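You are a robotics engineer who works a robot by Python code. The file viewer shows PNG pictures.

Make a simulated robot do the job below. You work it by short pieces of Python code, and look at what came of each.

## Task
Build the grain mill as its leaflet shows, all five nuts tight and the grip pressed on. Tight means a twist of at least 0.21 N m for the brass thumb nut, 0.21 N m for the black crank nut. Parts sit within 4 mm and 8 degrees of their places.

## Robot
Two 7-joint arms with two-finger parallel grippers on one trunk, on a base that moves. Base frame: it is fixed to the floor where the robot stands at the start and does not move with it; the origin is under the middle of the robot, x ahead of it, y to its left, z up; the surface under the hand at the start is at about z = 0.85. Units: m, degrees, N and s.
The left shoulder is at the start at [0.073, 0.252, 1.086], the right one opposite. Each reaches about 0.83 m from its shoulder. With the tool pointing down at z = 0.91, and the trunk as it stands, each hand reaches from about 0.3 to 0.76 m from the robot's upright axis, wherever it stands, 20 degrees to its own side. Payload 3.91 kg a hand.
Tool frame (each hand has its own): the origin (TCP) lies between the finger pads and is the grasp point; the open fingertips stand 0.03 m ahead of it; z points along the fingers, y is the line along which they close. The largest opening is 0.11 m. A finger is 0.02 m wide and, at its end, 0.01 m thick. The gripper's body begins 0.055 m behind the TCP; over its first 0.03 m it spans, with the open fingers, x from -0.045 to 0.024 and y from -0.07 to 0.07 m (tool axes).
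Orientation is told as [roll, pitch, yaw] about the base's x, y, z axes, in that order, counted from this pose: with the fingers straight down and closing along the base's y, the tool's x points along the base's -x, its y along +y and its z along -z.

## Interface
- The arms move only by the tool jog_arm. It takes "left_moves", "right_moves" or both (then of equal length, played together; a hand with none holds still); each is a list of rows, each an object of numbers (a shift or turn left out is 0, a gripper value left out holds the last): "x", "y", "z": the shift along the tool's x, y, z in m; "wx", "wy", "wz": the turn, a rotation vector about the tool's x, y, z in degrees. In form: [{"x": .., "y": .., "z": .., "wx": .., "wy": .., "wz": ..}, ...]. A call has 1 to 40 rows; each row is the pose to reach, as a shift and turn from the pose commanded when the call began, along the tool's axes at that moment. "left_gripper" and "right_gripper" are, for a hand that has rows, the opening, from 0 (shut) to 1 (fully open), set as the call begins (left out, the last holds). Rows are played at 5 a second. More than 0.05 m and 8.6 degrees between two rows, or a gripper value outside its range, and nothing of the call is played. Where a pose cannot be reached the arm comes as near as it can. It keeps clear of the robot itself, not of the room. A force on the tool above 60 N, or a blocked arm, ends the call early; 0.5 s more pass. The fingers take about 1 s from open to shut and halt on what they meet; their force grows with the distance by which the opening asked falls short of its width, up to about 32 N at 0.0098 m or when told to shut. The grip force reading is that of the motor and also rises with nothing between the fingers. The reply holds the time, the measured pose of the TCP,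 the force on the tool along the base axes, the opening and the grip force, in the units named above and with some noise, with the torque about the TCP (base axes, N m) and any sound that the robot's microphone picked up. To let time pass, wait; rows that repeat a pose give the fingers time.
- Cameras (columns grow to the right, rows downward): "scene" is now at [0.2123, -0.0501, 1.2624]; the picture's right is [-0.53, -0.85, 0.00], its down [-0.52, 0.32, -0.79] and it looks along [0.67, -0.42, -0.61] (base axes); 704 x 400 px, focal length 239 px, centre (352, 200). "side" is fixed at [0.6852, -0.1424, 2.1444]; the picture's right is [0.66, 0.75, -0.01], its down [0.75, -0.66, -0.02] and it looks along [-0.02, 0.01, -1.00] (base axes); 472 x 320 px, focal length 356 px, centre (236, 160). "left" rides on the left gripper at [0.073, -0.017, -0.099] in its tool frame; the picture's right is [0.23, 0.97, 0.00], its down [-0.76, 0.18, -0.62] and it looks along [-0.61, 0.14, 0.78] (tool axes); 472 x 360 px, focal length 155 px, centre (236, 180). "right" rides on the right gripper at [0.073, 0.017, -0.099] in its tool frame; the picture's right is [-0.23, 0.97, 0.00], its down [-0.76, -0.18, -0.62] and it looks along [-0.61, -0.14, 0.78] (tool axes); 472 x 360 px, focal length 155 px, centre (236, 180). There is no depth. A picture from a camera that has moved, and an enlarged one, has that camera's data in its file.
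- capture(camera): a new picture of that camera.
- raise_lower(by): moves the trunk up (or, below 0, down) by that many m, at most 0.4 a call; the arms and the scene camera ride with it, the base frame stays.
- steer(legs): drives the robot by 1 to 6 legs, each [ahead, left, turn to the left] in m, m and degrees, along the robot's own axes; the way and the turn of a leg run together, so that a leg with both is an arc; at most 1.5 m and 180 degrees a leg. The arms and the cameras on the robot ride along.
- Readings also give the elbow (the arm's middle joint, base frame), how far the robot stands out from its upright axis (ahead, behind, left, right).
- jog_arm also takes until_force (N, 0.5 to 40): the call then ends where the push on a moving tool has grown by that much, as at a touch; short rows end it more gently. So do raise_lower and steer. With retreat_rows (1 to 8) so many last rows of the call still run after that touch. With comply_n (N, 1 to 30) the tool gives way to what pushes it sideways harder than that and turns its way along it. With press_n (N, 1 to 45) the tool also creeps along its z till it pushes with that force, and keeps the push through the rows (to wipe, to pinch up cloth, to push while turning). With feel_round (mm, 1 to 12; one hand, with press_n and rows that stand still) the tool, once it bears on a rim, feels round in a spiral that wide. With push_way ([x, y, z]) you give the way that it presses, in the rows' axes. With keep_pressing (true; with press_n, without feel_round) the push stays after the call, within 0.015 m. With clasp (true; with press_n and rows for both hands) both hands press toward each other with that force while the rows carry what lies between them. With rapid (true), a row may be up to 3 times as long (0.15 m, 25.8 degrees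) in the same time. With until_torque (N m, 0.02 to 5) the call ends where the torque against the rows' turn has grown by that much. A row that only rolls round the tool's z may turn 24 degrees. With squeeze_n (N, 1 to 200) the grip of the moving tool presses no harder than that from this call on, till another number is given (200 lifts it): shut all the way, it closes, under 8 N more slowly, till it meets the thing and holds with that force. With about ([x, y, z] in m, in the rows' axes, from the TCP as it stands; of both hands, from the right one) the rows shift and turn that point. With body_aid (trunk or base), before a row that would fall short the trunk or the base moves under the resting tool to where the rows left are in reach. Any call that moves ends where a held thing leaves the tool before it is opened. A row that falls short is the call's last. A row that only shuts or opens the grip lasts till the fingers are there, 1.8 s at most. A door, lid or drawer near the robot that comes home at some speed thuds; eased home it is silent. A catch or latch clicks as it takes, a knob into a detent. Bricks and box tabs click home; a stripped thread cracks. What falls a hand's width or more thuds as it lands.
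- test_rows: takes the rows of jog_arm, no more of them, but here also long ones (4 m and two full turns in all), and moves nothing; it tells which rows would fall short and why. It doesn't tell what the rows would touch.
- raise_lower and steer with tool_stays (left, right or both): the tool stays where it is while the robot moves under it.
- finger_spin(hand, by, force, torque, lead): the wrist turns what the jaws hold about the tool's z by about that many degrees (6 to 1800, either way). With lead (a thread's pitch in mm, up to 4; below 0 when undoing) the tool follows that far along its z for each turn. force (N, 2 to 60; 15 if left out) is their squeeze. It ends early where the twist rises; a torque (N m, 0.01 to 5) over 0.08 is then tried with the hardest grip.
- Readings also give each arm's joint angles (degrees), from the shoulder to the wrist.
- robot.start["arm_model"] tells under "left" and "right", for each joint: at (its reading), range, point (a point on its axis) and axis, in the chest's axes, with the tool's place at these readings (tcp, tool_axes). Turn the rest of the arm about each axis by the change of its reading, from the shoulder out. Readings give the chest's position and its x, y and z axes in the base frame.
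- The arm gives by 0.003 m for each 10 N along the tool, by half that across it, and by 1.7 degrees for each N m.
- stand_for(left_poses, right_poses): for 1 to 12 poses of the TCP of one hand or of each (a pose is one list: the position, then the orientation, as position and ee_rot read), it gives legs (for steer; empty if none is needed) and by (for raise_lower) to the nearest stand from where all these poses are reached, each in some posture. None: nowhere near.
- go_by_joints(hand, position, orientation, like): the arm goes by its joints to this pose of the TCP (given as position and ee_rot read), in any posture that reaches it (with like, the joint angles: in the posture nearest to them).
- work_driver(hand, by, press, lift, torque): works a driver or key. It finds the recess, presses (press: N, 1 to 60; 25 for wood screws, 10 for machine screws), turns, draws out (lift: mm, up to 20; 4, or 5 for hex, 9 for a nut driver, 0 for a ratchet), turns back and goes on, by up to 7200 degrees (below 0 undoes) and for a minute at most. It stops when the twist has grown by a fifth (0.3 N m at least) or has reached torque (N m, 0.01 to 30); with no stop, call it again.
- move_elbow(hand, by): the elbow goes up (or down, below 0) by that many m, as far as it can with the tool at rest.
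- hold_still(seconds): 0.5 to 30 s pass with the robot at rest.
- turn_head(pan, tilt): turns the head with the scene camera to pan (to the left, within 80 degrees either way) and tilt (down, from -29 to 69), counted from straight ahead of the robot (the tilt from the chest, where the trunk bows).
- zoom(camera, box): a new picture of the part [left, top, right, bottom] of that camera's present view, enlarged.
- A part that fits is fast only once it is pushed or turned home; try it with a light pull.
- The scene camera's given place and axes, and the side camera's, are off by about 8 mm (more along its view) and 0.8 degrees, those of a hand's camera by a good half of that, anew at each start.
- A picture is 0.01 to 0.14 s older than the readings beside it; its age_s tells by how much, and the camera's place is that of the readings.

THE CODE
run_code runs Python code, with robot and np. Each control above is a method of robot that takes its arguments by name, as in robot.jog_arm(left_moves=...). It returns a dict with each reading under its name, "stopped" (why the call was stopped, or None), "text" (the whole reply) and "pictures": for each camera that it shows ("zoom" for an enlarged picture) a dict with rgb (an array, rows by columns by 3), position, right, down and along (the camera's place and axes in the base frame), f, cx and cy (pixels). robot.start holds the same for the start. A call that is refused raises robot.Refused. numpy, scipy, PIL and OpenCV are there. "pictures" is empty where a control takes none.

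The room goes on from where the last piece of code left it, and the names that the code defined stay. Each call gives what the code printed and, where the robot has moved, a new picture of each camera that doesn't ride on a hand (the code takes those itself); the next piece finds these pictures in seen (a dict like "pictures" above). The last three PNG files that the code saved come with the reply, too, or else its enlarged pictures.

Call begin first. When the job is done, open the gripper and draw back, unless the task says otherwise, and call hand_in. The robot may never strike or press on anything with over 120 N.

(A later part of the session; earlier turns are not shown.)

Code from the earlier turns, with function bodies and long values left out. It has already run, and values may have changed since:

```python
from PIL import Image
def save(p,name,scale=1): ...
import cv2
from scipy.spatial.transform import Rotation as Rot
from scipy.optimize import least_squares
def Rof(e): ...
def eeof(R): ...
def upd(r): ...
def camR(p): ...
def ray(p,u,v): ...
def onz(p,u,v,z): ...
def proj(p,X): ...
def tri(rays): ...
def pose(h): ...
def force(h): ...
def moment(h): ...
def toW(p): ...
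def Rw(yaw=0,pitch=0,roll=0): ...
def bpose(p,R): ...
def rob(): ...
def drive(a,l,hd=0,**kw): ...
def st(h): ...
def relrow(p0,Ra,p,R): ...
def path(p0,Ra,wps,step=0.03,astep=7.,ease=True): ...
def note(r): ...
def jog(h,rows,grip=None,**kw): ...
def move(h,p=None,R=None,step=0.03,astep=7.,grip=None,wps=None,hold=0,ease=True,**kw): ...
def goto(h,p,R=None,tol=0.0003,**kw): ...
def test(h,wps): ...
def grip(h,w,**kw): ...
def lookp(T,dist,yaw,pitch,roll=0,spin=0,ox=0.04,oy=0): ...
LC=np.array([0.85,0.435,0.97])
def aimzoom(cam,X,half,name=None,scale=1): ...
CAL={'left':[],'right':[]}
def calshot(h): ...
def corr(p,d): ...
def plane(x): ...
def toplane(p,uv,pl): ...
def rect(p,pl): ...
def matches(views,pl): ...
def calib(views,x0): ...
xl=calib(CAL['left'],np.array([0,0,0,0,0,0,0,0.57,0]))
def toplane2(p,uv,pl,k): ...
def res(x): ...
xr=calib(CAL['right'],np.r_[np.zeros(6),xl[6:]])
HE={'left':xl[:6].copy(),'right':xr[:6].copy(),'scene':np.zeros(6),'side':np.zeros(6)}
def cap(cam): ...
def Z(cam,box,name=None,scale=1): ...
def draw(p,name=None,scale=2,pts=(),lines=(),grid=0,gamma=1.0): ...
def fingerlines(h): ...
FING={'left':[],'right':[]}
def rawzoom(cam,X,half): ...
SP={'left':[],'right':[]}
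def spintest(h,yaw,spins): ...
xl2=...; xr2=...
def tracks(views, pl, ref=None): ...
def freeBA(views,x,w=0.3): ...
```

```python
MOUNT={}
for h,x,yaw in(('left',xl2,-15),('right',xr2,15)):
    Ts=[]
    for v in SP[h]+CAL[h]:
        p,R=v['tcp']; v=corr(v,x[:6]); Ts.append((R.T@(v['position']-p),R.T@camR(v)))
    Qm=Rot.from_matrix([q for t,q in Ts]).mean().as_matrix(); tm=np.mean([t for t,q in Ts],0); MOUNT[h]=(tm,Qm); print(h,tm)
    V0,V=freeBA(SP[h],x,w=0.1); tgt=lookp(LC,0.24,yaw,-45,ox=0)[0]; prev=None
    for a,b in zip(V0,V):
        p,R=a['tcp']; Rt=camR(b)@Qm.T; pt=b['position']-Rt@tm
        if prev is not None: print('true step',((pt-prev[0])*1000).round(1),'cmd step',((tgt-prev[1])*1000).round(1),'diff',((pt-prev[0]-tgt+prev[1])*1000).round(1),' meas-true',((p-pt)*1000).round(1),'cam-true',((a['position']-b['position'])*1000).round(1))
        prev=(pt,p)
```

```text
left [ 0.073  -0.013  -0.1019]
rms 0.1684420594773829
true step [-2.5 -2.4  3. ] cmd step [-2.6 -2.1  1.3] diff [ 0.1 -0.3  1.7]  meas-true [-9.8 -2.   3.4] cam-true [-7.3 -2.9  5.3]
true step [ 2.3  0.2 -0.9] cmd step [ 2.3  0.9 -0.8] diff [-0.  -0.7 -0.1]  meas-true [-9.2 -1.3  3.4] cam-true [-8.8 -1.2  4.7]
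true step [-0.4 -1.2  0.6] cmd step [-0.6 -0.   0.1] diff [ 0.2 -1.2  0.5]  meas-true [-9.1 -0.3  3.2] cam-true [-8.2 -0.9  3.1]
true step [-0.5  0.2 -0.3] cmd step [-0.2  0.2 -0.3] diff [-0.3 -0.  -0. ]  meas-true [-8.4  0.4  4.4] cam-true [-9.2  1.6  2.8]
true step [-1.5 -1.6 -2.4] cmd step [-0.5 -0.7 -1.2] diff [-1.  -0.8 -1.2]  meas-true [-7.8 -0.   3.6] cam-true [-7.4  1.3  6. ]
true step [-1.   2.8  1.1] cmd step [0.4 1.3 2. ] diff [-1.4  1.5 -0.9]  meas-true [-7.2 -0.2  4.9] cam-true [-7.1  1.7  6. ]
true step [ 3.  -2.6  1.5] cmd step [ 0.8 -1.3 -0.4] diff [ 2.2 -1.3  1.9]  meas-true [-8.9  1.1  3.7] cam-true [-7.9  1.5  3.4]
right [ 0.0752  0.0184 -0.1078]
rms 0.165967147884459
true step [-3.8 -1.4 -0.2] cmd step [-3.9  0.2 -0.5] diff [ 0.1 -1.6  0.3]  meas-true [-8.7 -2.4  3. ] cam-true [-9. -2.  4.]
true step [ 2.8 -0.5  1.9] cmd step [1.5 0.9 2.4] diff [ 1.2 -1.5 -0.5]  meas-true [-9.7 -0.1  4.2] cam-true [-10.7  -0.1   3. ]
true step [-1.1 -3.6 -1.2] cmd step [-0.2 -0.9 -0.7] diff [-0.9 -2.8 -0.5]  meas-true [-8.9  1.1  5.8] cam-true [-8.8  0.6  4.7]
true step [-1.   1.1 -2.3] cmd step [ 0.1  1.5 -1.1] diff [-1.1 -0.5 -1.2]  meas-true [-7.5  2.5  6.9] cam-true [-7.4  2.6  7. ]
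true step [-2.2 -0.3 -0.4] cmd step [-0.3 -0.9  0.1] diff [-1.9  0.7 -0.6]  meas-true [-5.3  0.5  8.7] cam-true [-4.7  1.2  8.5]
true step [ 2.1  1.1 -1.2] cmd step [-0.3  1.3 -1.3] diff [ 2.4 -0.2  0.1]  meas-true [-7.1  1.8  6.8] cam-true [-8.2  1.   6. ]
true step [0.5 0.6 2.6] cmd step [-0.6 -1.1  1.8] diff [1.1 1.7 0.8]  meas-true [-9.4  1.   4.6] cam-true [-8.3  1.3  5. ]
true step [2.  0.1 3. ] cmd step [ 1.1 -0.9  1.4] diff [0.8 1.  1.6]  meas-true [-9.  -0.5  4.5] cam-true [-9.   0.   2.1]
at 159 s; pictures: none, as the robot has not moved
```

```python
def note(r):
    t=r['text']; ks=[l for l in t.split('\n') if not any(l.startswith(x) for x in('t:','left_','right_','trunk travel','robot x','stands out','chest ','head pan','left joints allow','right joints allow'))]
    if ks: print('  >>',' | '.join(ks))
p,R=lookp(LC,0.17,-15,-45,ox=0); move('left',p,R)
EX=[];c=np.zeros(3)
steps=[[0,0,0],[0.5,0,0],[0.5,0,0],[0,1,0],[-1,0,0],[0,-1,0],[0,0,2],[0,0,-2],[10,0,0],[-10,0,0],[0,20,0],[0,-20,0],[0,0,-30],[0,0,30],[0.3,0,0],[0,0.3,0],[-0.3,-0.3,0],[0,0,0]]
for s in steps:
    s=np.array(s)/1000; c=c+s
    jog('left',[dict(x=s[0],y=s[1],z=s[2])]); upd(robot.hold_still(seconds=0.5)); v=rawzoom('left',LC,90); v['c']=c.copy(); EX.append(v)
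def pnp(ref,v,pl):
    sift=cv2.SIFT_create(); g0=cv2.cvtColor(ref['rgb'],7);g1=cv2.cvtColor(v['rgb'],7)
    k0,d0=sift.detectAndCompute(g0,None);k1,d1=sift.detectAndCompute(g1,None)
    mm=[a for a,b in cv2.BFMatcher().knnMatch(d0,d1,k=2) if a.distance<0.7*b.distance]
    a=np.array([k0[m.queryIdx].pt for m in mm])+0.25;b=np.array([k1[m.trainIdx].pt for m in mm])+0.25
    k=(a[:,1]<250);a=a[k];b=b[k]
    H_,inl=cv2.findHomography(a,b,cv2.RANSAC,1.);k=inl[:,0]>0;a=a[k];b=b[k]
    ab=toplane(ref,a,pl);X=pl[0]+ab[:,:1]*pl[2]+ab[:,1:]*pl[3]
    s=least_squares(lambda y:(proj(corr(v,y),X)-b).ravel(),np.zeros(6),x_scale=0.001,loss='soft_l1',f_scale=0.2); return corr(v,s.x)
tm,Qm=MOUNT['left']; pl=plane(xl2[6:]); ref=corr(EX[0],xl2[:6]); Rt0=camR(ref)@Qm.T; pt0=ref['position']-Rt0@tm
for v in EX:
    a=corr(v,xl2[:6]); b=pnp(ref,a,pl); Rt=camR(b)@Qm.T; pt=b['position']-Rt@tm
    pc=a['position']-camR(a)@Qm.T@tm
    print('cmd',(v['c']*1000).round(1),'true-cmd',((Rt0.T@(pt-pt0)-v['c'])*1000).round(2),Rot.from_matrix(Rt0.T@Rt).as_rotvec(degrees=True).round(2),'tcp-cmd',((Rt0.T@(v['tcp'][0]-pt0)-v['c'])*1000).round(1),'cam-cmd',((Rt0.T@(pc-pt0)-v['c'])*1000).round(1))
save(ref,'a.png')
```

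```text
cmd [0. 0. 0.] true-cmd [ 0.05 -0.03 -0.01] [-0.01 -0.02 -0.  ] tcp-cmd [ 1.7  1.1 -0.9] cam-cmd [0. 0. 0.]
cmd [0.5 0.  0. ] true-cmd [ 0.04 -0.93  1.1 ] [-0.03 -0.05  0.  ] tcp-cmd [1.7 0.5 0.8] cam-cmd [ 0.1 -0.8  0.9]
cmd [1. 0. 0.] true-cmd [ 0.26 -0.28  0.05] [ 0.03  0.02 -0.01] tcp-cmd [ 1.9  0.4 -0.4] cam-cmd [ 0.3 -0.3 -0.1]
cmd [1. 1. 0.] true-cmd [-0.42 -0.8   0.67] [ 0.01  0.03 -0.02] tcp-cmd [1.5 0.  0.2] cam-cmd [-0.7 -0.1  1.3]
cmd [0. 1. 0.] true-cmd [ 0.06 -0.99 -0.1 ] [-0.02 -0.02 -0.01] tcp-cmd [ 2.2  0.1 -0.3] cam-cmd [ 0.8  0.2 -0.8]
cmd [0. 0. 0.] true-cmd [ 0.15 -0.08 -0.08] [-0.03 -0.05 -0.  ] tcp-cmd [ 2.3  1.  -0.3] cam-cmd [ 0.9  1.2 -0.7]
cmd [0. 0. 2.] true-cmd [-0.27 -0.25 -0.33] [ 0.    0.02 -0.01] tcp-cmd [ 0.6 -0.4 -0.3] cam-cmd [ 0.5  1.5 -1.9]
cmd [0. 0. 0.] true-cmd [-0.39 -0.72  0.36] [ 0.02  0.03 -0.01] tcp-cmd [ 0.3 -0.2 -0.9] cam-cmd [ 1.  -0.  -0.5]
cmd [10.  0.  0.] true-cmd [ 0.03 -0.19 -0.27] [-0.02 -0.06  0.  ] tcp-cmd [ 0.7  0.8 -0.6] cam-cmd [ 0.6  1.1 -1.4]
cmd [0. 0. 0.] true-cmd [-1.17  0.9   0.13] [-0.01  0.04 -0.02] tcp-cmd [ 0.8  2.3 -0.5] cam-cmd [-2.   2.3  0.9]
cmd [ 0. 20.  0.] true-cmd [-0.85  0.21  0.53] [-0.02  0.02 -0.02] tcp-cmd [ 0.3  0.3 -0.2] cam-cmd [-0.2  0.8  0.6]
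cmd [0. 0. 0.] true-cmd [-1.51 -0.27  0.87] [-0.01  0.02 -0.02] tcp-cmd [-0.5  0.9  0.1] cam-cmd [-0.5 -0.1  0.8]
cmd [  0.   0. -30.] true-cmd [-1.17  0.33 -1.78] [ 0.01 -0.03 -0.  ] tcp-cmd [ 0.6  1.3 -2.1] cam-cmd [-0.6  0.6 -3.3]
cmd [0. 0. 0.] true-cmd [ 0.04  0.21 -3.05] [-0.01 -0.02  0.  ] tcp-cmd [ 1.9  1.1 -2.4] cam-cmd [ 1.1  0.4 -3.1]
cmd [0.3 0.  0. ] true-cmd [-0.79 -0.46 -2.51] [ 0.03  0.03 -0.02] tcp-cmd [-0.5  1.4 -3.6] cam-cmd [ 0.4  0.3 -3.1]
cmd [0.3 0.3 0. ] true-cmd [-1.27 -0.44 -1.94] [-0.    0.01 -0.01] tcp-cmd [ 0.5  0.6 -2.7] cam-cmd [-1.7  0.9 -2.4]
cmd [0. 0. 0.] true-cmd [-1.57  0.33 -1.2 ] [-0.01  0.04 -0.02] tcp-cmd [-0.5  1.8 -0.2] cam-cmd [-0.8  0.8 -1.7]
cmd [0. 0. 0.] true-cmd [-1.67  0.37 -1.22] [ 0.    0.06 -0.02] tcp-cmd [-0.5  1.8 -0.2] cam-cmd [-0.8  0.8 -1.7]
at 181 s; pictures: scene, side, a.png
```

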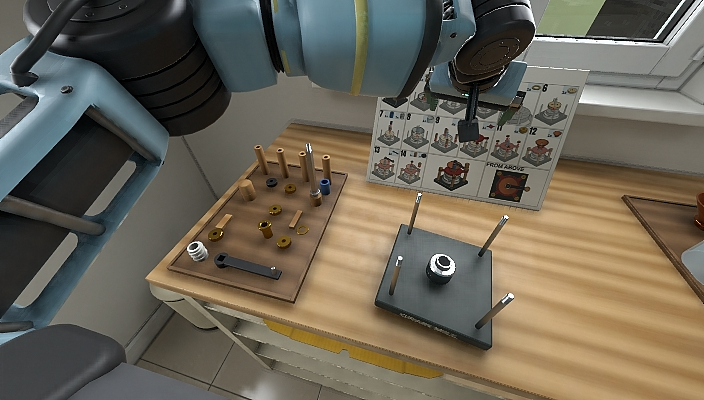

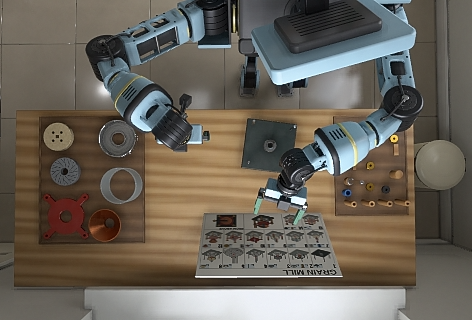

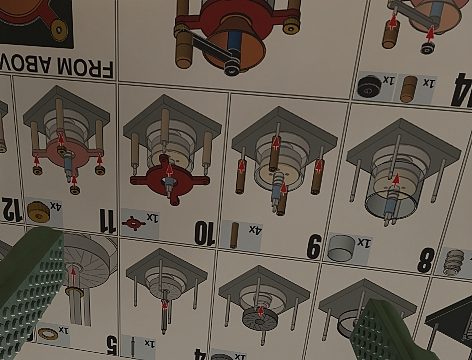

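```python
NOM={}
for h in('left','right'):
    Ts=[(v['tcp'][1].T@(v['position']-v['tcp'][0]),v['tcp'][1].T@camR(v)) for v in SP[h]+CAL[h]+(EX if h=='left' else [])]
    Qm=Rot.from_matrix([q for t,q in Ts]).mean().as_matrix(); print(h,np.mean([t for t,q in Ts],0),Qm.T)
    NOM[h]=(np.array([0.073,-0.017 if h=='left' else 0.017,-0.099]),Qm)
def setmount(h,d):
    t,Q=NOM[h]; MOUNT[h]=(t+Q@d[:3],Q@Rot.from_rotvec(d[3:6]).as_matrix())
def fused(v,h,tcp):
    t,Q=NOM[h]; Rc=Rot.from_matrix(camR(v)@Q.T).as_matrix(); R=Rot.from_matrix([Rc,tcp[1]]).mean().as_matrix()
    return (v['position']-R@t+tcp[0])/2,R
def place(v,h,tcp):
    q=dict(v); t,Q=MOUNT[h]; p,R=tcp; q['position']=p+R@t; C=R@Q; q['right'],q['down'],q['along']=C[:,0],C[:,1],C[:,2]; q['tcp']=tcp; q['cam']=h; return q
def wrap(cam,p):
    p=toW(p)
    if cam in('left','right'): return place(p,cam,fused(p,cam,pose(cam)))
    p=corr(p,HE[cam]); p['cam']=cam; return p
def cap(cam): return wrap(cam,robot.capture(camera=cam)['pictures'][cam])
def Z(cam,box,name=None,scale=1):
    p=wrap(cam,robot.zoom(camera=cam,box=[float(b) for b in box])['pictures']['zoom'])
    if name: save(p,name,scale)
    return p
def intool(v): return place(v,v['cam'],(np.zeros(3),np.eye(3)))
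XC={}
for h,x in(('left',xl2),('right',xr2)):
    vs=[]
    for v in SP[h]+CAL[h]:
        f=fused(v,h,v['tcp']); setmount(h,np.zeros(6)); vs.append(place(v,h,f))
    M=matches([corr(v,x[:6]) for v in vs],plane(x[6:]))
    def res(x):
        pl=plane(x[6:]);V=[corr(v,x[:6]) for v in vs]
        return np.concatenate([(toplane(V[i],a[:100],pl)-toplane(V[j],b[:100],pl)).ravel() for i,j,a,b in M])*1000
    s=least_squares(res,x,x_scale=0.001); XC[h]=s.x; setmount(h,s.x[:6]); print(h,np.sqrt((s.fun**2).mean()),s.x[:3]*1000,np.degrees(s.x[3:6]),s.x[6:],MOUNT[h][0])
def fl(w): return [[np.array(a) for a in[(0.01,s*w/2,-0.01),(0.01,s*w/2,0.03),(-0.01,s*w/2,0.03),(-0.01,s*w/2,-0.01)]] for s in(1,-1)]
for h,n in(('left','a.png'),('right','b.png')):
    Image.fromarray(np.vstack([np.array(draw(intool(q),None,3,lines=fl(q['w']),gamma=0.7))[250:750] for q in FING[h]])).save(n)
move('left',[0.52,0.80,1.15],Rw(0))
```

```text
left [ 0.0728 -0.0166 -0.0991] [[ 0.2273  0.9738 -0.0004]
 [-0.762   0.1776 -0.6227]
 [-0.6064  0.1418  0.7824]]
right [ 0.0731  0.0167 -0.0999] [[-0.2272  0.9738 -0.0003]
 [-0.7616 -0.1779 -0.6232]
 [-0.6069 -0.1414  0.7821]]
left 0.4837745993673439 [ 2.2863  2.2286 -2.3192] [ 0.1839  0.4159 -0.186 ] [0.0147 0.5252 0.    ] [ 0.0732 -0.0147 -0.1022]
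right 0.7229331896739581 [ 1.8206  1.5786 -6.1626] [-0.3272  0.0935 -0.33  ] [ 0.016   0.5237 -0.0122] [ 0.0751  0.0194 -0.1048]
at 184 s; pictures: scene, side, a.png, b.png
```

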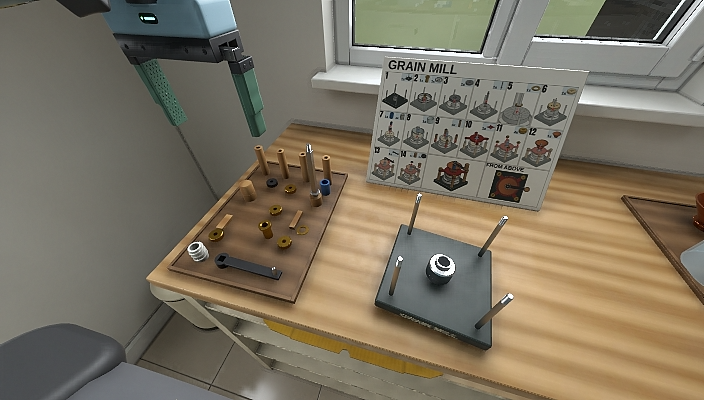

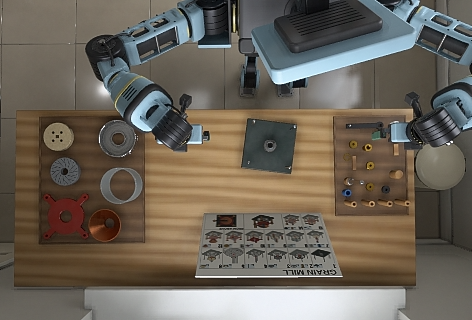

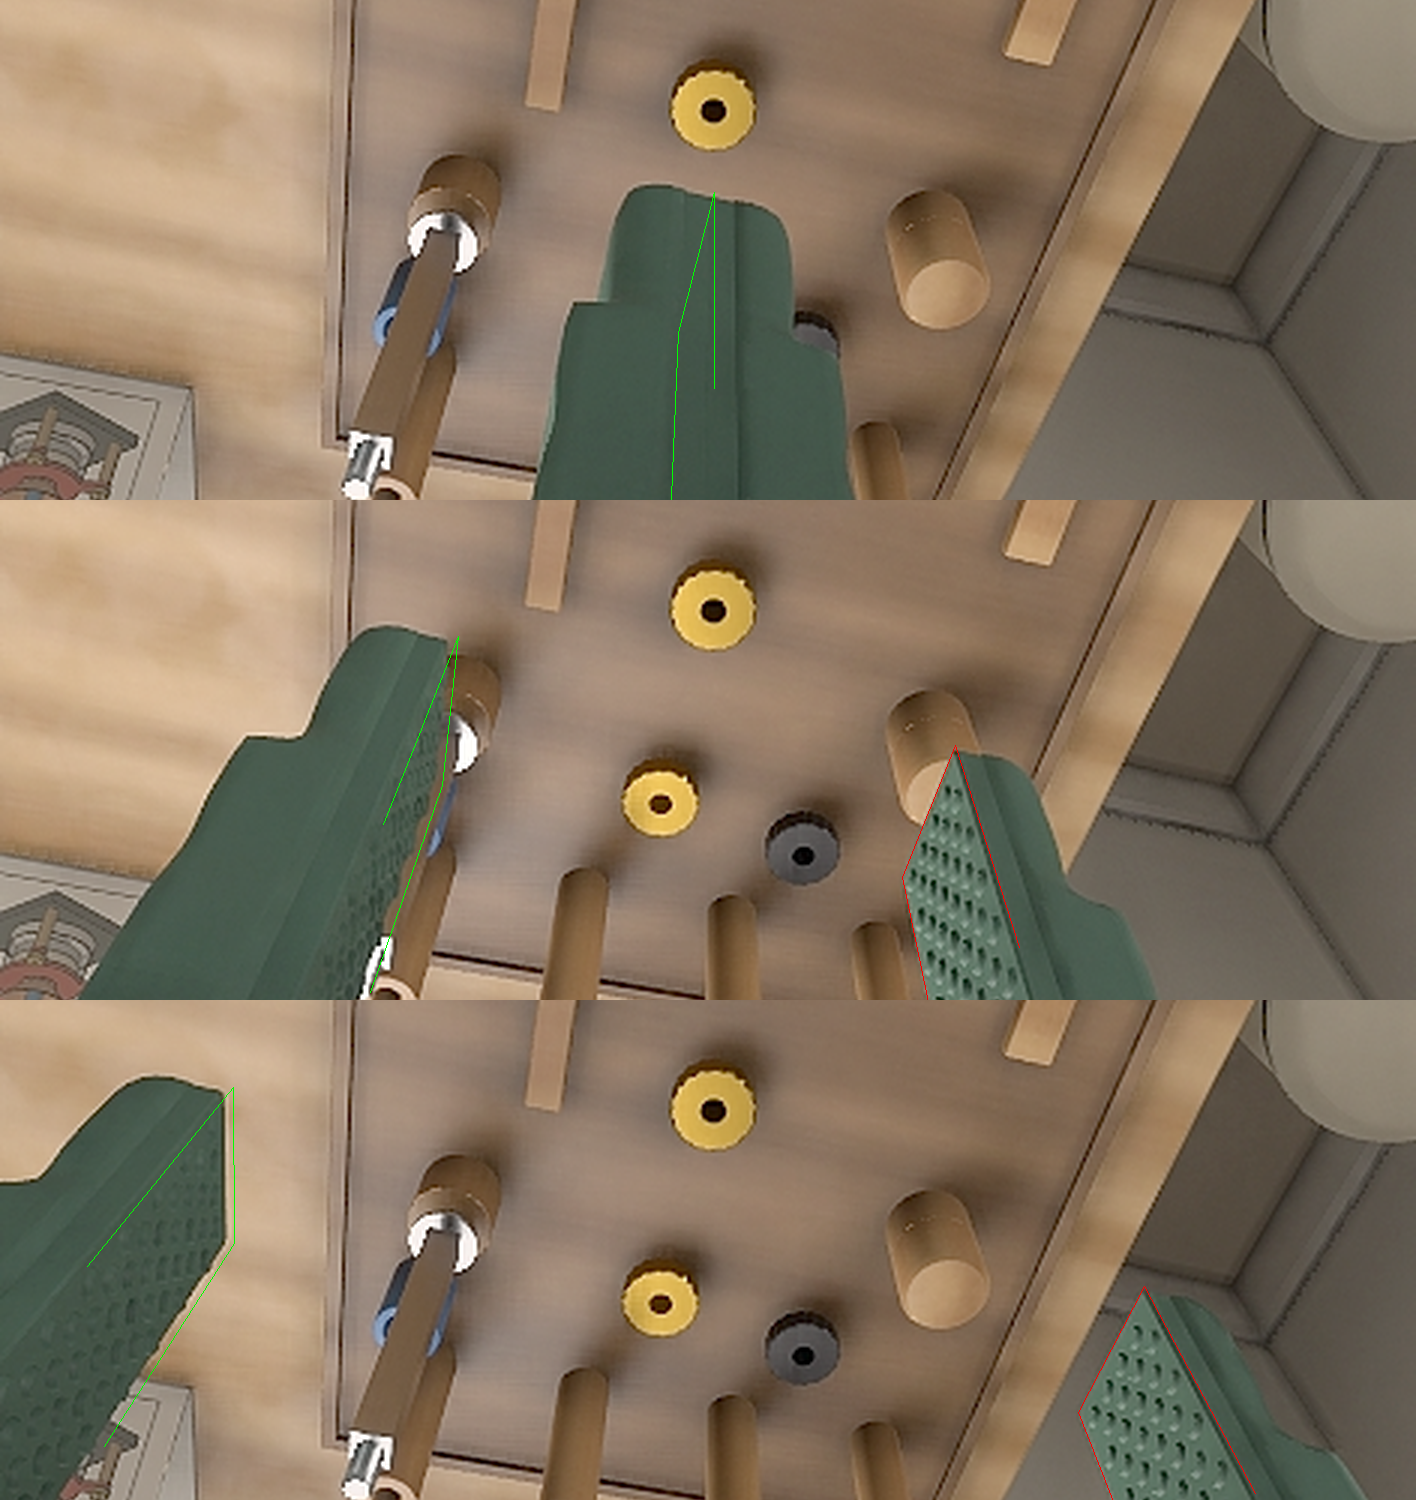

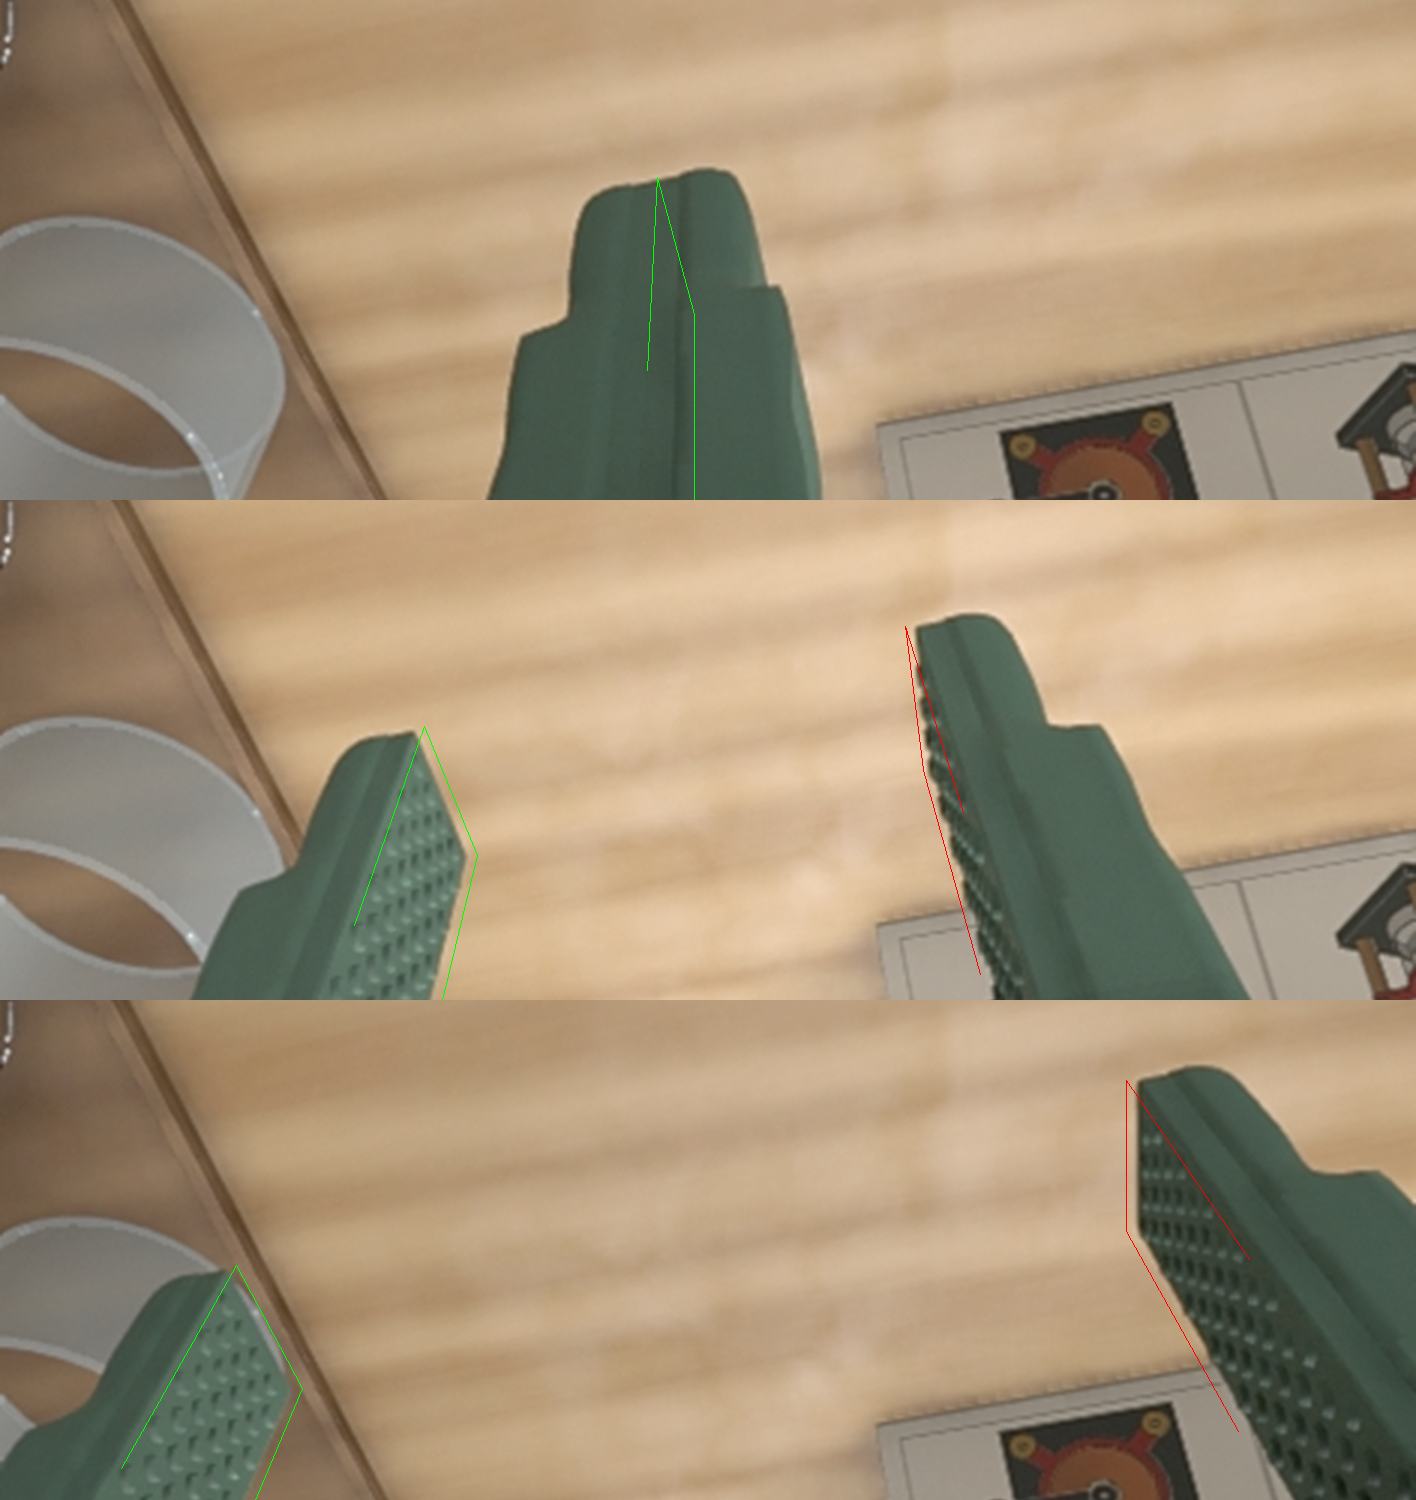

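```python
FP={'left':[(1,-1,1,447,641),(1,1,1,955,752),(1,1,-1,905,880),(2,-1,1,223,1095),(2,-1,-1,225,1240),(2,1,1,1144,1293),(2,1,-1,1081,1415)],
    'right':[(1,-1,1,415,732),(1,-1,-1,467,858),(1,1,1,916,628),(2,-1,1,226,1271),(2,-1,-1,293,1388),(2,1,1,1138,1082),(2,1,-1,1138,1232)]}
DAT={}
for h in('left','right'):
    setmount(h,np.zeros(6)); vs=[place(v,h,fused(v,h,v['tcp'])) for v in SP[h]+CAL[h]]; x=XC[h]
    DAT[h]=(vs,matches([corr(v,x[:6]) for v in vs],plane(x[6:])),[intool(q) for q in FING[h]])
def res(y):
    out=[];a,b,c=y[-3:]
    for k,h in enumerate(('left','right')):
        x=y[9*k:9*k+9]; vs,M,F=DAT[h]; pl=plane(x[6:]);V=[corr(v,x[:6]) for v in vs]
        e=np.concatenate([(toplane(V[i],p[:40],pl)-toplane(V[j],q[:40],pl)).ravel() for i,j,p,q in M])*1000
        out.append(e/0.6*np.sqrt(32/len(e)))
        for n,sy,sx,u,v in FP[h]:
            out.append((proj(corr(F[n],x[:6]),[sx*a,sy*(F[n]['w']/2+b),c])*3-[u,v-500*n+250])/2.0)
    out.append([(a-0.01)/0.0005,(c-0.03)/0.0003])
    return np.concatenate(out)
s=least_squares(res,np.r_[XC['left'],XC['right'],0.01,0.001,0.03],x_scale=0.001); y=s.x; print(y[-3:],2*s.cost,s.fun[-16:])
for k,h in enumerate(('left','right')):
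    x=y[9*k:9*k+9]; setmount(h,x[:6]); XC[h]=x; print(h,x[:3]*1000,np.degrees(x[3:6]),x[6:],MOUNT[h][0])
def fpose(h):
    upd(robot.hold_still(seconds=0.5)); return cap(h)['tcp']
def look(h,X,half,name=None,scale=2.5,**kw):
    q=aimzoom(h,X,half)
    if name: draw(q,name,scale,**kw)
    return q
move('left',[0.56,0.80,1.06],Rw(0)); st('left'); upd(robot.hold_still(seconds=0.5))
L1=look('left',[0.52,0.80,0.86],100,'a.png',3,gamma=0.8)
```

```text
[0.0097 0.001  0.03  ] 77.14395299496876 [ 0.2616 -0.2827  0.3113 -0.454  -0.2898  0.2945  0.3967 -0.3687 -0.9002  1.2447  0.113   0.3753 -0.0941 -0.8883 -0.6764 -0.1311]
left [ 3.2603  1.6775 -3.3006] [ 0.0498  0.263  -0.2395] [0.0134 0.5248 0.0107] [ 0.0745 -0.014  -0.1026]
right [ 1.7756  1.2754 -5.0171] [-0.2939  0.1399 -0.4144] [ 0.0172  0.5263 -0.022 ] [ 0.0747  0.0192 -0.1037]
left p [0.5614 0.7995 1.0632] rpy [0.4 0.  0.1] F [0.1 0.5 0.6] M [-0.03 -0.01  0.  ] w 0.1099 gf 0.1 j [146.7, 51.3, -97.8, 102.9, 108.7, -99.2, 51.7]
at 186 s; pictures: scene, side, a.png
```

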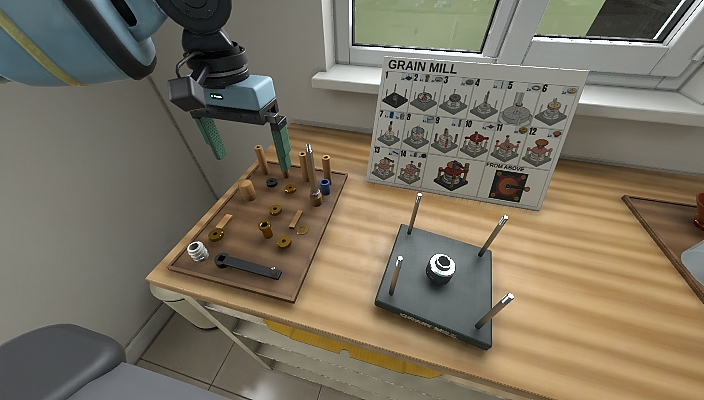

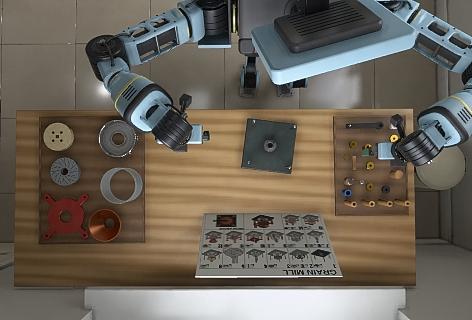

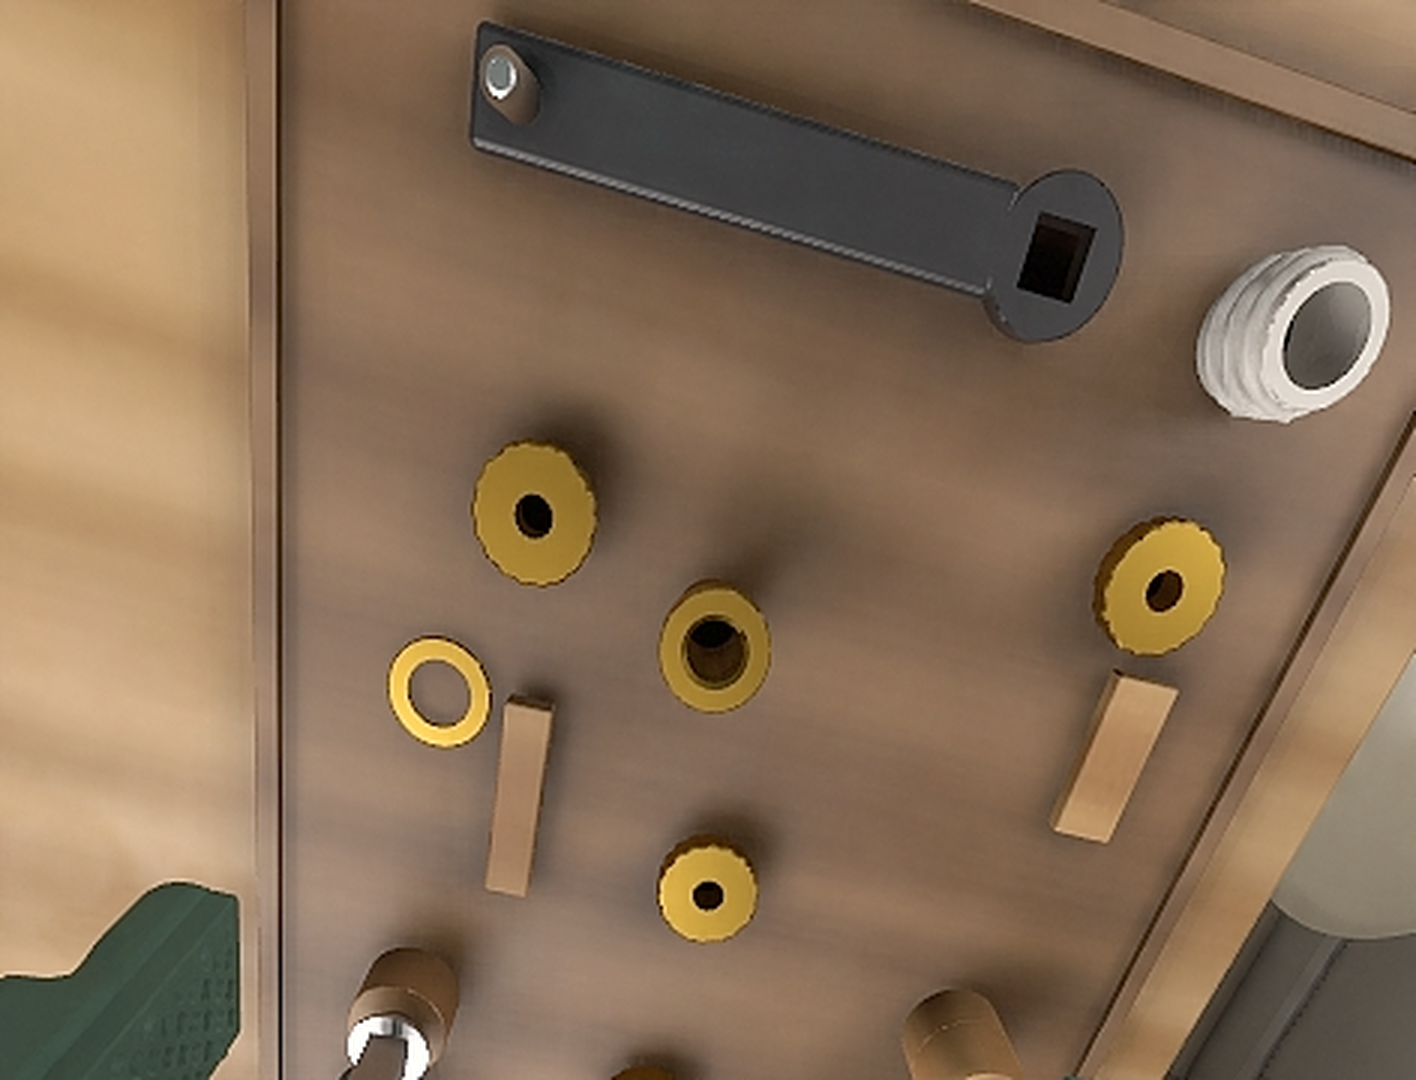

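```python
move('left',[0.56,0.80,1.12],Rw(0))
move('left',[0.72,0.82,1.12],Rw(0)); st('left'); upd(robot.hold_still(seconds=0.5))
L2=look('left',[0.68,0.81,0.88],100,'a.png',3,gamma=0.8)
w=([0.66,0.70,1.12],Rw(50,-15)); print(test('left',[w]))
move('left',*w); st('left'); upd(robot.hold_still(seconds=0.5))
L3=look('left',[0.62,0.82,0.88],110,'b.png',3,gamma=0.8)
```

```text
left p [0.7213 0.8182 1.1169] rpy [-0.3  0.3 -0. ] F [-0.8  0.1  0.6] M [ 0.    0.   -0.01] w 0.1099 gf 0.0 j [142.2, 23.9, -96.7, 42.0, 102.3, -106.9, 18.5]
every row is in reach
left p [0.6577 0.7003 1.1205] rpy [  0.  -15.1  50. ] F [0.9 0.2 0.2] M [0.05 0.05 0.01] w 0.1099 gf 0.0 j [150.7, 23.9, -101.6, 77.2, 101.8, -100.3, 99.6]
at 193 s; pictures: scene, side, a.png, b.png
```

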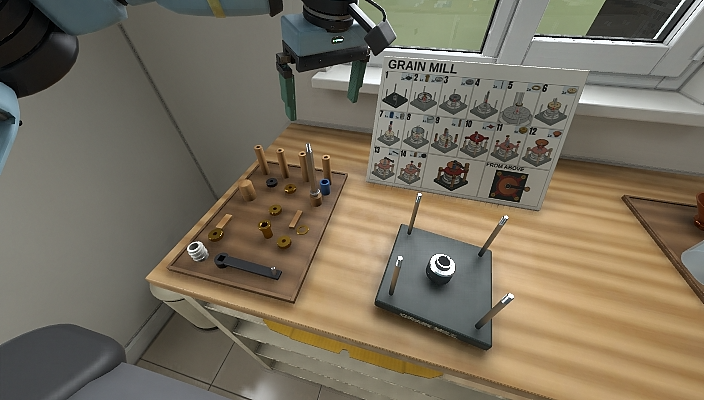

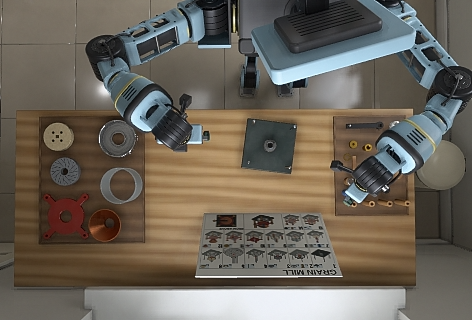

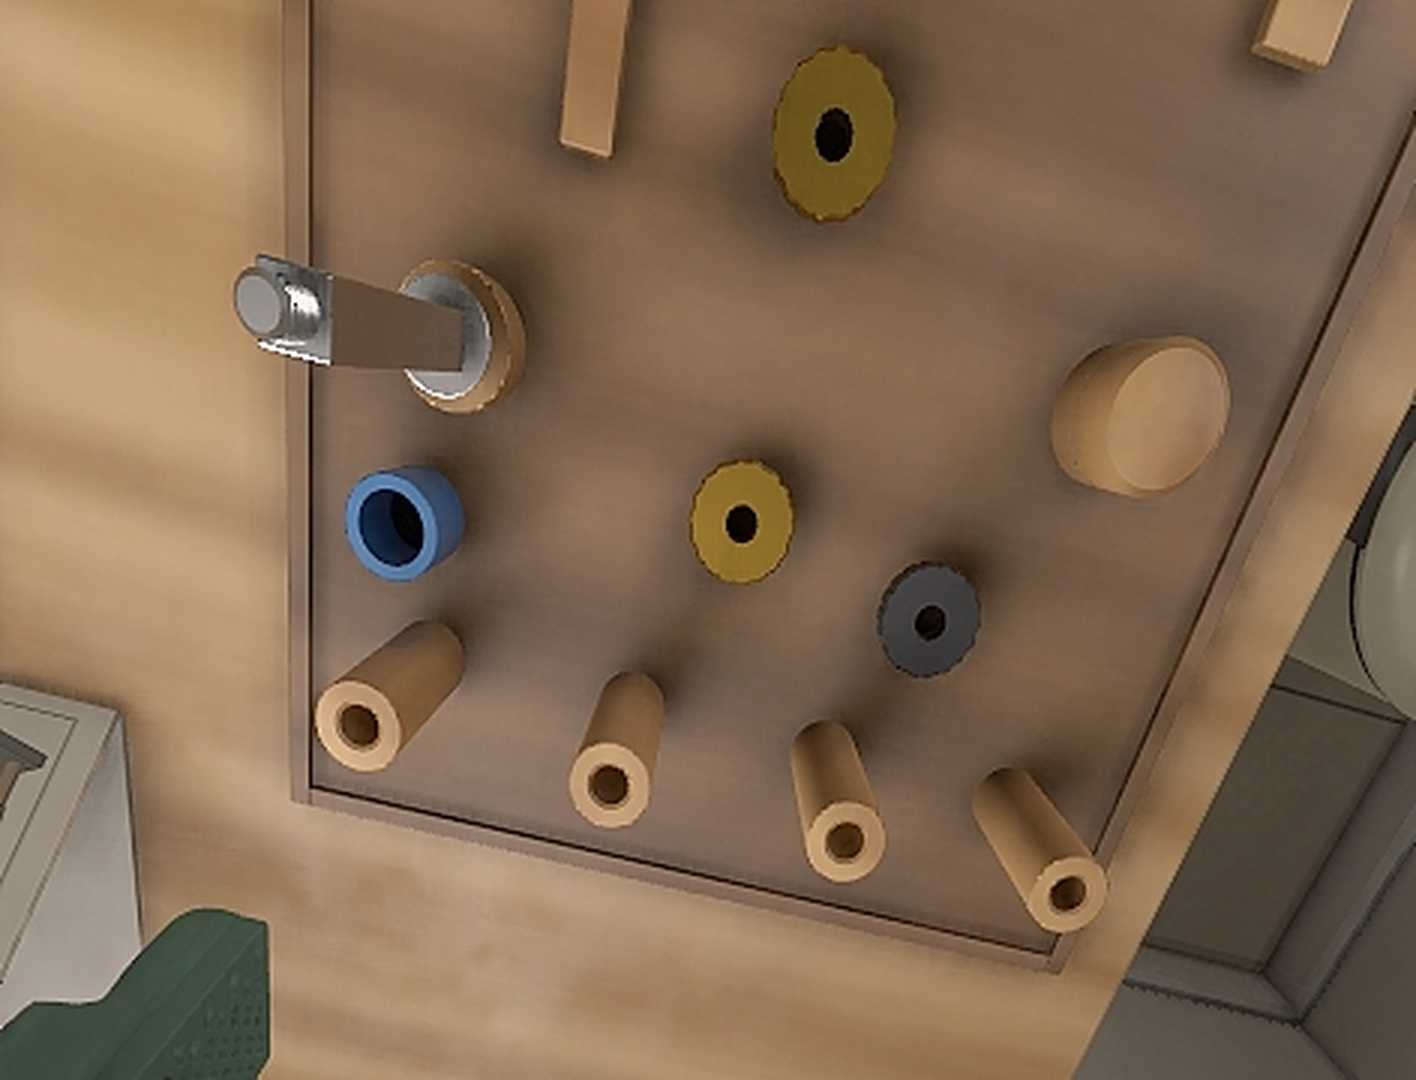

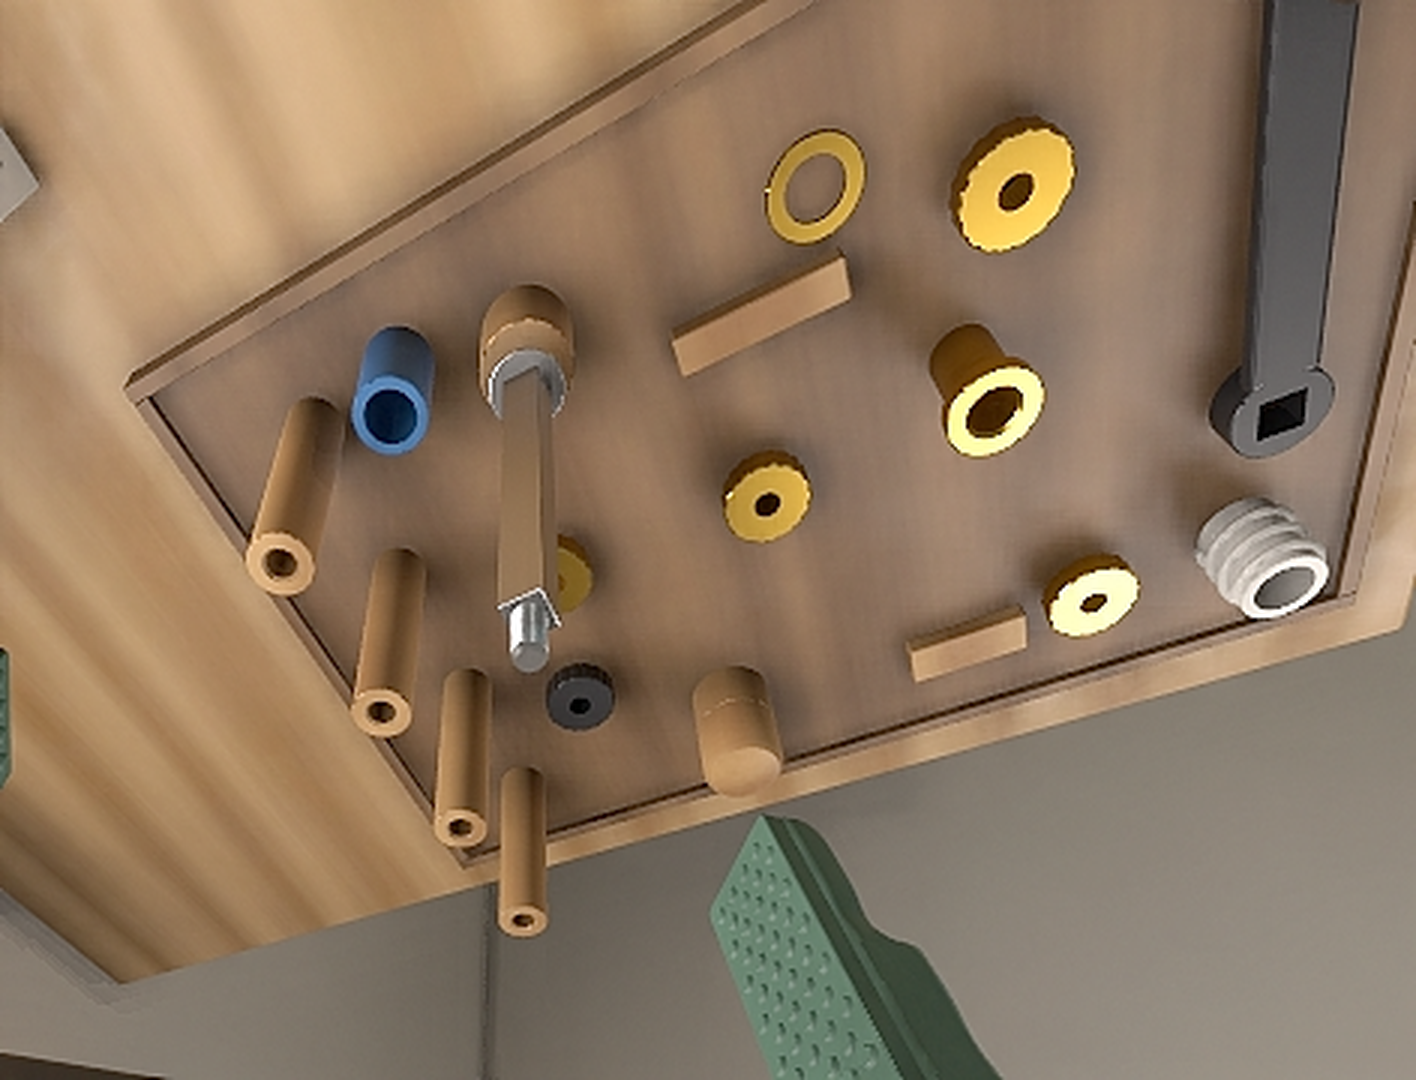

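```python
from scipy.ndimage import map_coordinates, gaussian_filter1d
def T(*obs):
    X,e=tri([ray(p,u/s,v/s) for p,s,u,v in obs]); return X
F0=place(FING['left'][0],'left',FING['left'][0]['tcp'])
PT=dict(
 bush=T((L1,3,715,650),(L3,3,994,411)), nutA=T((L1,3,534,514),(L3,3,1016,190)), nutB=T((L1,3,1164,590),(L3,3,1094,601)),
 nutC=T((L1,3,708,895),(L3,3,767,503),(L2,3,834,134)), washer=T((L1,3,440,692),(L3,3,815,186)), auger=T((L1,3,1327,335),(L3,3,1285,586)),
 hub=T((L1,3,1056,257),(L3,3,1282,413)), black=T((L2,3,930,622),(L3,3,580,705)), sleeve=T((L2,3,392,526),(L3,3,390,415)),
 shaft=T((L2,3,257,300),(L3,3,528,654)), sp1=T((L2,3,357,724),(L3,3,281,563)), sp2=T((L2,3,608,785),(L3,3,381,711)), sp3=T((L2,3,844,842),(L3,3,461,827)), sp4=T((L2,3,1068,891),(L3,3,523,919)),
 grip=T((L2,3,1168,414),(L3,3,748,770)), nutD=T((L2,3,742,523),(F0,3,660,554)), collar=T((L2,3,444,335),(L3,3,527,388)),
 blk1a=T((L1,3,487,890),(L2,3,560,148),(L3,3,672,337)),blk1b=T((L1,3,551,711),(L3,3,851,297)),blk2=T((L1,3,1056,829),(L3,3,907,650)))
for k,v in PT.items(): print(k,v)
def circ(c,r,n=90,R=None):
    a=np.arange(n)*2*np.pi/n; d=np.c_[np.cos(a),np.sin(a),0*a]
    if R is not None: d=d@R.T
    return np.array(c)+r*d
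def edges(p,c,r,w,n=90,R=None,sign=0,arc=None,sig=1.0):
    d=circ([0,0,0],1,n,R); 
    if arc is not None:
        a=np.arange(n)*360/n; k=np.zeros(n,bool)
        for lo,hi in arc: k|=((a-lo)%360)<=((hi-lo)%360)
        d=d[k]
    ts=np.linspace(-w,w,41); uv=proj(p,np.array(c)+d[:,None,:]*(r+ts)[None,:,None]); H_,W_=p['rgb'].shape[:2]
    ok=((uv[...,0]>1)&(uv[...,0]<W_-1)&(uv[...,1]>1)&(uv[...,1]<H_-1)).all(1); uv=uv[ok]
    if len(uv)==0: return np.zeros((0,2))
    im=np.sqrt(p['rgb'].astype(float)/255)
    pr=np.stack([map_coordinates(im[...,k],[uv[...,1]-.5,uv[...,0]-.5],order=1) for k in range(3)],-1)
    spx=np.linalg.norm(uv[:,1]-uv[:,0],axis=1); out=[];mag=[]
    for i in range(len(uv)):
        g=gaussian_filter1d(pr[i],max(0.7,0.6*sig/spx[i]),axis=0,order=1,mode='nearest')/spx[i]
        m=np.linalg.norm(g,axis=1) if sign==0 else np.maximum(0,sign*g.sum(1))
        m2=m*np.exp(-0.5*(ts/w)**2); j=int(np.argmax(m2))
        if j<1 or j>39 or m[j]<0.008: continue
        den=m[j-1]-2*m[j]+m[j+1]; o=0 if den>=0 else np.clip(0.5*(m[j-1]-m[j+1])/den,-1,1)
        out.append(uv[i,j]+o*(uv[i,j+1]-uv[i,j-1])/2)
    return np.array(out).reshape(-1,2)
def hitplane(p,uv,c,n):
    d=np.c_[(uv[:,0]-p['cx'])/p['f'],(uv[:,1]-p['cy'])/p['f'],np.ones(len(uv))]@camR(p).T; o=np.array(p['position'])
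    return o+d*(((c-o)@n)/(d@n))[:,None]
def fitc(views,c,r,free='xyr',w=0.002,R=None,sign=0,arc=None,verbose=True,tag=''):
    if isinstance(views,dict): views=[views]
    x=np.r_[c,r].astype(float); idx=['xyzr'.index(k) for k in free]; n=np.array([0,0,1.]) if R is None else R[:,2]
    for ww in (w,w*0.6,min(w*0.4,0.0008),min(w*0.4,0.0008)):
        E=[edges(p,x[:3],x[3],ww,R=R,sign=sign,arc=arc) for p in views]
        def res(y):
            z=x.copy();z[idx]=y
            return np.concatenate([(np.linalg.norm(hitplane(p,e,z[:3],n)-z[:3],axis=1)-z[3])*1000 for p,e in zip(views,E) if len(e)])
        s=least_squares(res,x[idx],loss='soft_l1',f_scale=0.15,x_scale=0.001); s=least_squares(res,s.x,loss='cauchy',f_scale=0.15,x_scale=0.001); x[idx]=s.x
    if verbose: print(tag,'c',x[:3].round(4),'d %.2f'%(x[3]*2000),'n',len(s.fun),'in %.2f'%(abs(s.fun)<0.25).mean(),'med %.2f'%np.median(abs(s.fun)))
    return x[:3],x[3]
for k,vs,rs in(('bush',[L1,L3],[0.0145,0.009,0.0075]),('nutA',[L1,L3],[0.016,0.0045]),('nutC',[L1,L2,L3],[0.016,0.0045]),('washer',[L1,L3],[0.016,0.01]),('auger',[L1,L3],[0.014,0.010]),('sleeve',[L2,L3],[0.014,0.01]),('sp1',[L2,L3],[0.011,0.0055]),('black',[L2,L3],[0.016,0.0045]),('hub',[L1,L3],[0.016])):
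    for r in rs: fitc(vs,PT[k],r,'xyzr',tag=k)
```

```text
bush [0.5362 0.805  0.8953]
nutA [0.523  0.7602 0.8724]
nutB [0.5033 0.9055 0.8726]
nutC [0.5995 0.82   0.8725]
washer [0.5685 0.7413 0.8591]
auger [0.4555 0.9063 0.8932]
hub [0.4555 0.8549 0.8746]
black [0.6849 0.8744 0.873 ]
sleeve [0.6946 0.7324 0.8923]
shaft [0.6545 0.7411 1.0197]
sp1 [0.7292 0.7373 0.9404]
sp2 [0.7291 0.7971 0.9399]
sp3 [0.7282 0.8571 0.9404]
sp4 [0.7273 0.9169 0.9401]
grip [0.6292 0.9067 0.9038]
nutD [0.6747 0.8186 0.8744]
collar [0.6545 0.7422 0.8938]
blk1a [0.615  0.7598 0.8649]
blk1b [0.5645 0.7703 0.867 ]
blk2 [0.5632 0.9095 0.8622]
bush c [0.5364 0.8053 0.8959] d 24.61 n 180 in 0.79 med 0.15
bush c [0.5364 0.8049 0.8968] d 14.95 n 178 in 0.85 med 0.12
bush c [0.5364 0.8049 0.8968] d 14.95 n 178 in 0.85 med 0.12
nutA c [0.5232 0.7605 0.873 ] d 26.62 n 180 in 0.71 med 0.16
nutA c [0.5234 0.7603 0.8737] d 8.27 n 180 in 1.00 med 0.06
nutC c [0.5996 0.8203 0.8706] d 28.45 n 270 in 0.63 med 0.19
nutC c [0.5996 0.8201 0.8733] d 8.15 n 270 in 0.90 med 0.12
washer c [0.5678 0.741  0.8567] d 28.57 n 173 in 0.62 med 0.20
washer c [0.5673 0.7408 0.8568] d 20.93 n 180 in 0.47 med 0.27
auger c [0.4566 0.9027 0.8959] d 25.81 n 180 in 0.53 med 0.24
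auger c [0.4538 0.9066 0.8916] d 19.82 n 179 in 0.52 med 0.23
sleeve c [0.6947 0.7324 0.8933] d 22.87 n 180 in 0.88 med 0.07
sleeve c [0.6938 0.7331 0.8904] d 19.40 n 180 in 0.53 med 0.22
sp1 c [0.7298 0.7376 0.9404] d 19.63 n 180 in 0.93 med 0.11
sp1 c [0.7296 0.7377 0.9395] d 8.96 n 180 in 1.00 med 0.08
black c [0.6847 0.8739 0.8735] d 28.01 n 180 in 0.73 med 0.16
black c [0.685  0.8746 0.8735] d 8.21 n 180 in 0.99 med 0.08
hub c [0.4551 0.8532 0.8757] d 29.23 n 127 in 0.63 med 0.18
at 193 s; pictures: none, as the robot has not moved
```

```python
B0=np.array([0.529,0.455,0.90]); BV=[];BZ=[]
for w in [([0.56,0.47,1.07],Rw(0)),([0.55,0.55,1.07],Rw(-60,-15)),([0.50,0.44,1.06],Rw(20,-20))]:
    t=test('left',[w]); print(t)
    if not t.startswith('every'): continue
    move('left',*w); st('left'); upd(robot.hold_still(seconds=0.5))
    BV.append(look('left',B0,125)); BZ.append(look('left',B0,39))
Image.fromarray(np.vstack([np.hstack([np.array(draw(q,None,1.5,gamma=0.8)) for q in pr]) for pr in zip(BV,BZ)])).save('a.png')
```

```text
every row is in reach
left p [0.5596 0.4701 1.0709] rpy [-0.3 -0.1 -0.1] F [ 0.3 -0.4 -0.8] M [-0.   -0.03  0.  ] w 0.1099 gf 0.0 j [141.8, 2.1, -90.2, 76.2, 111.0, -95.3, 74.8]
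every row is in reach
left p [0.5514 0.5516 1.0686] rpy [ -0.  -14.9 -59.9] F [ 0.1 -0.1  0.1] M [ 0.03 -0.   -0.02] w 0.1099 gf 0.0 j [136.7, 23.8, -82.3, 100.9, 102.9, -86.8, 19.2]
every row is in reach
left p [0.5001 0.4393 1.0618] rpy [  0.3 -19.9  19.6] F [-0.1 -0.2 -0.1] M [-0.03 -0.03  0.03] w 0.1099 gf 0.0 j [149.3, -3.7, -92.7, 92.2, 100.9, -93.0, 113.6]
at 203 s; pictures: scene, side, a.png
```

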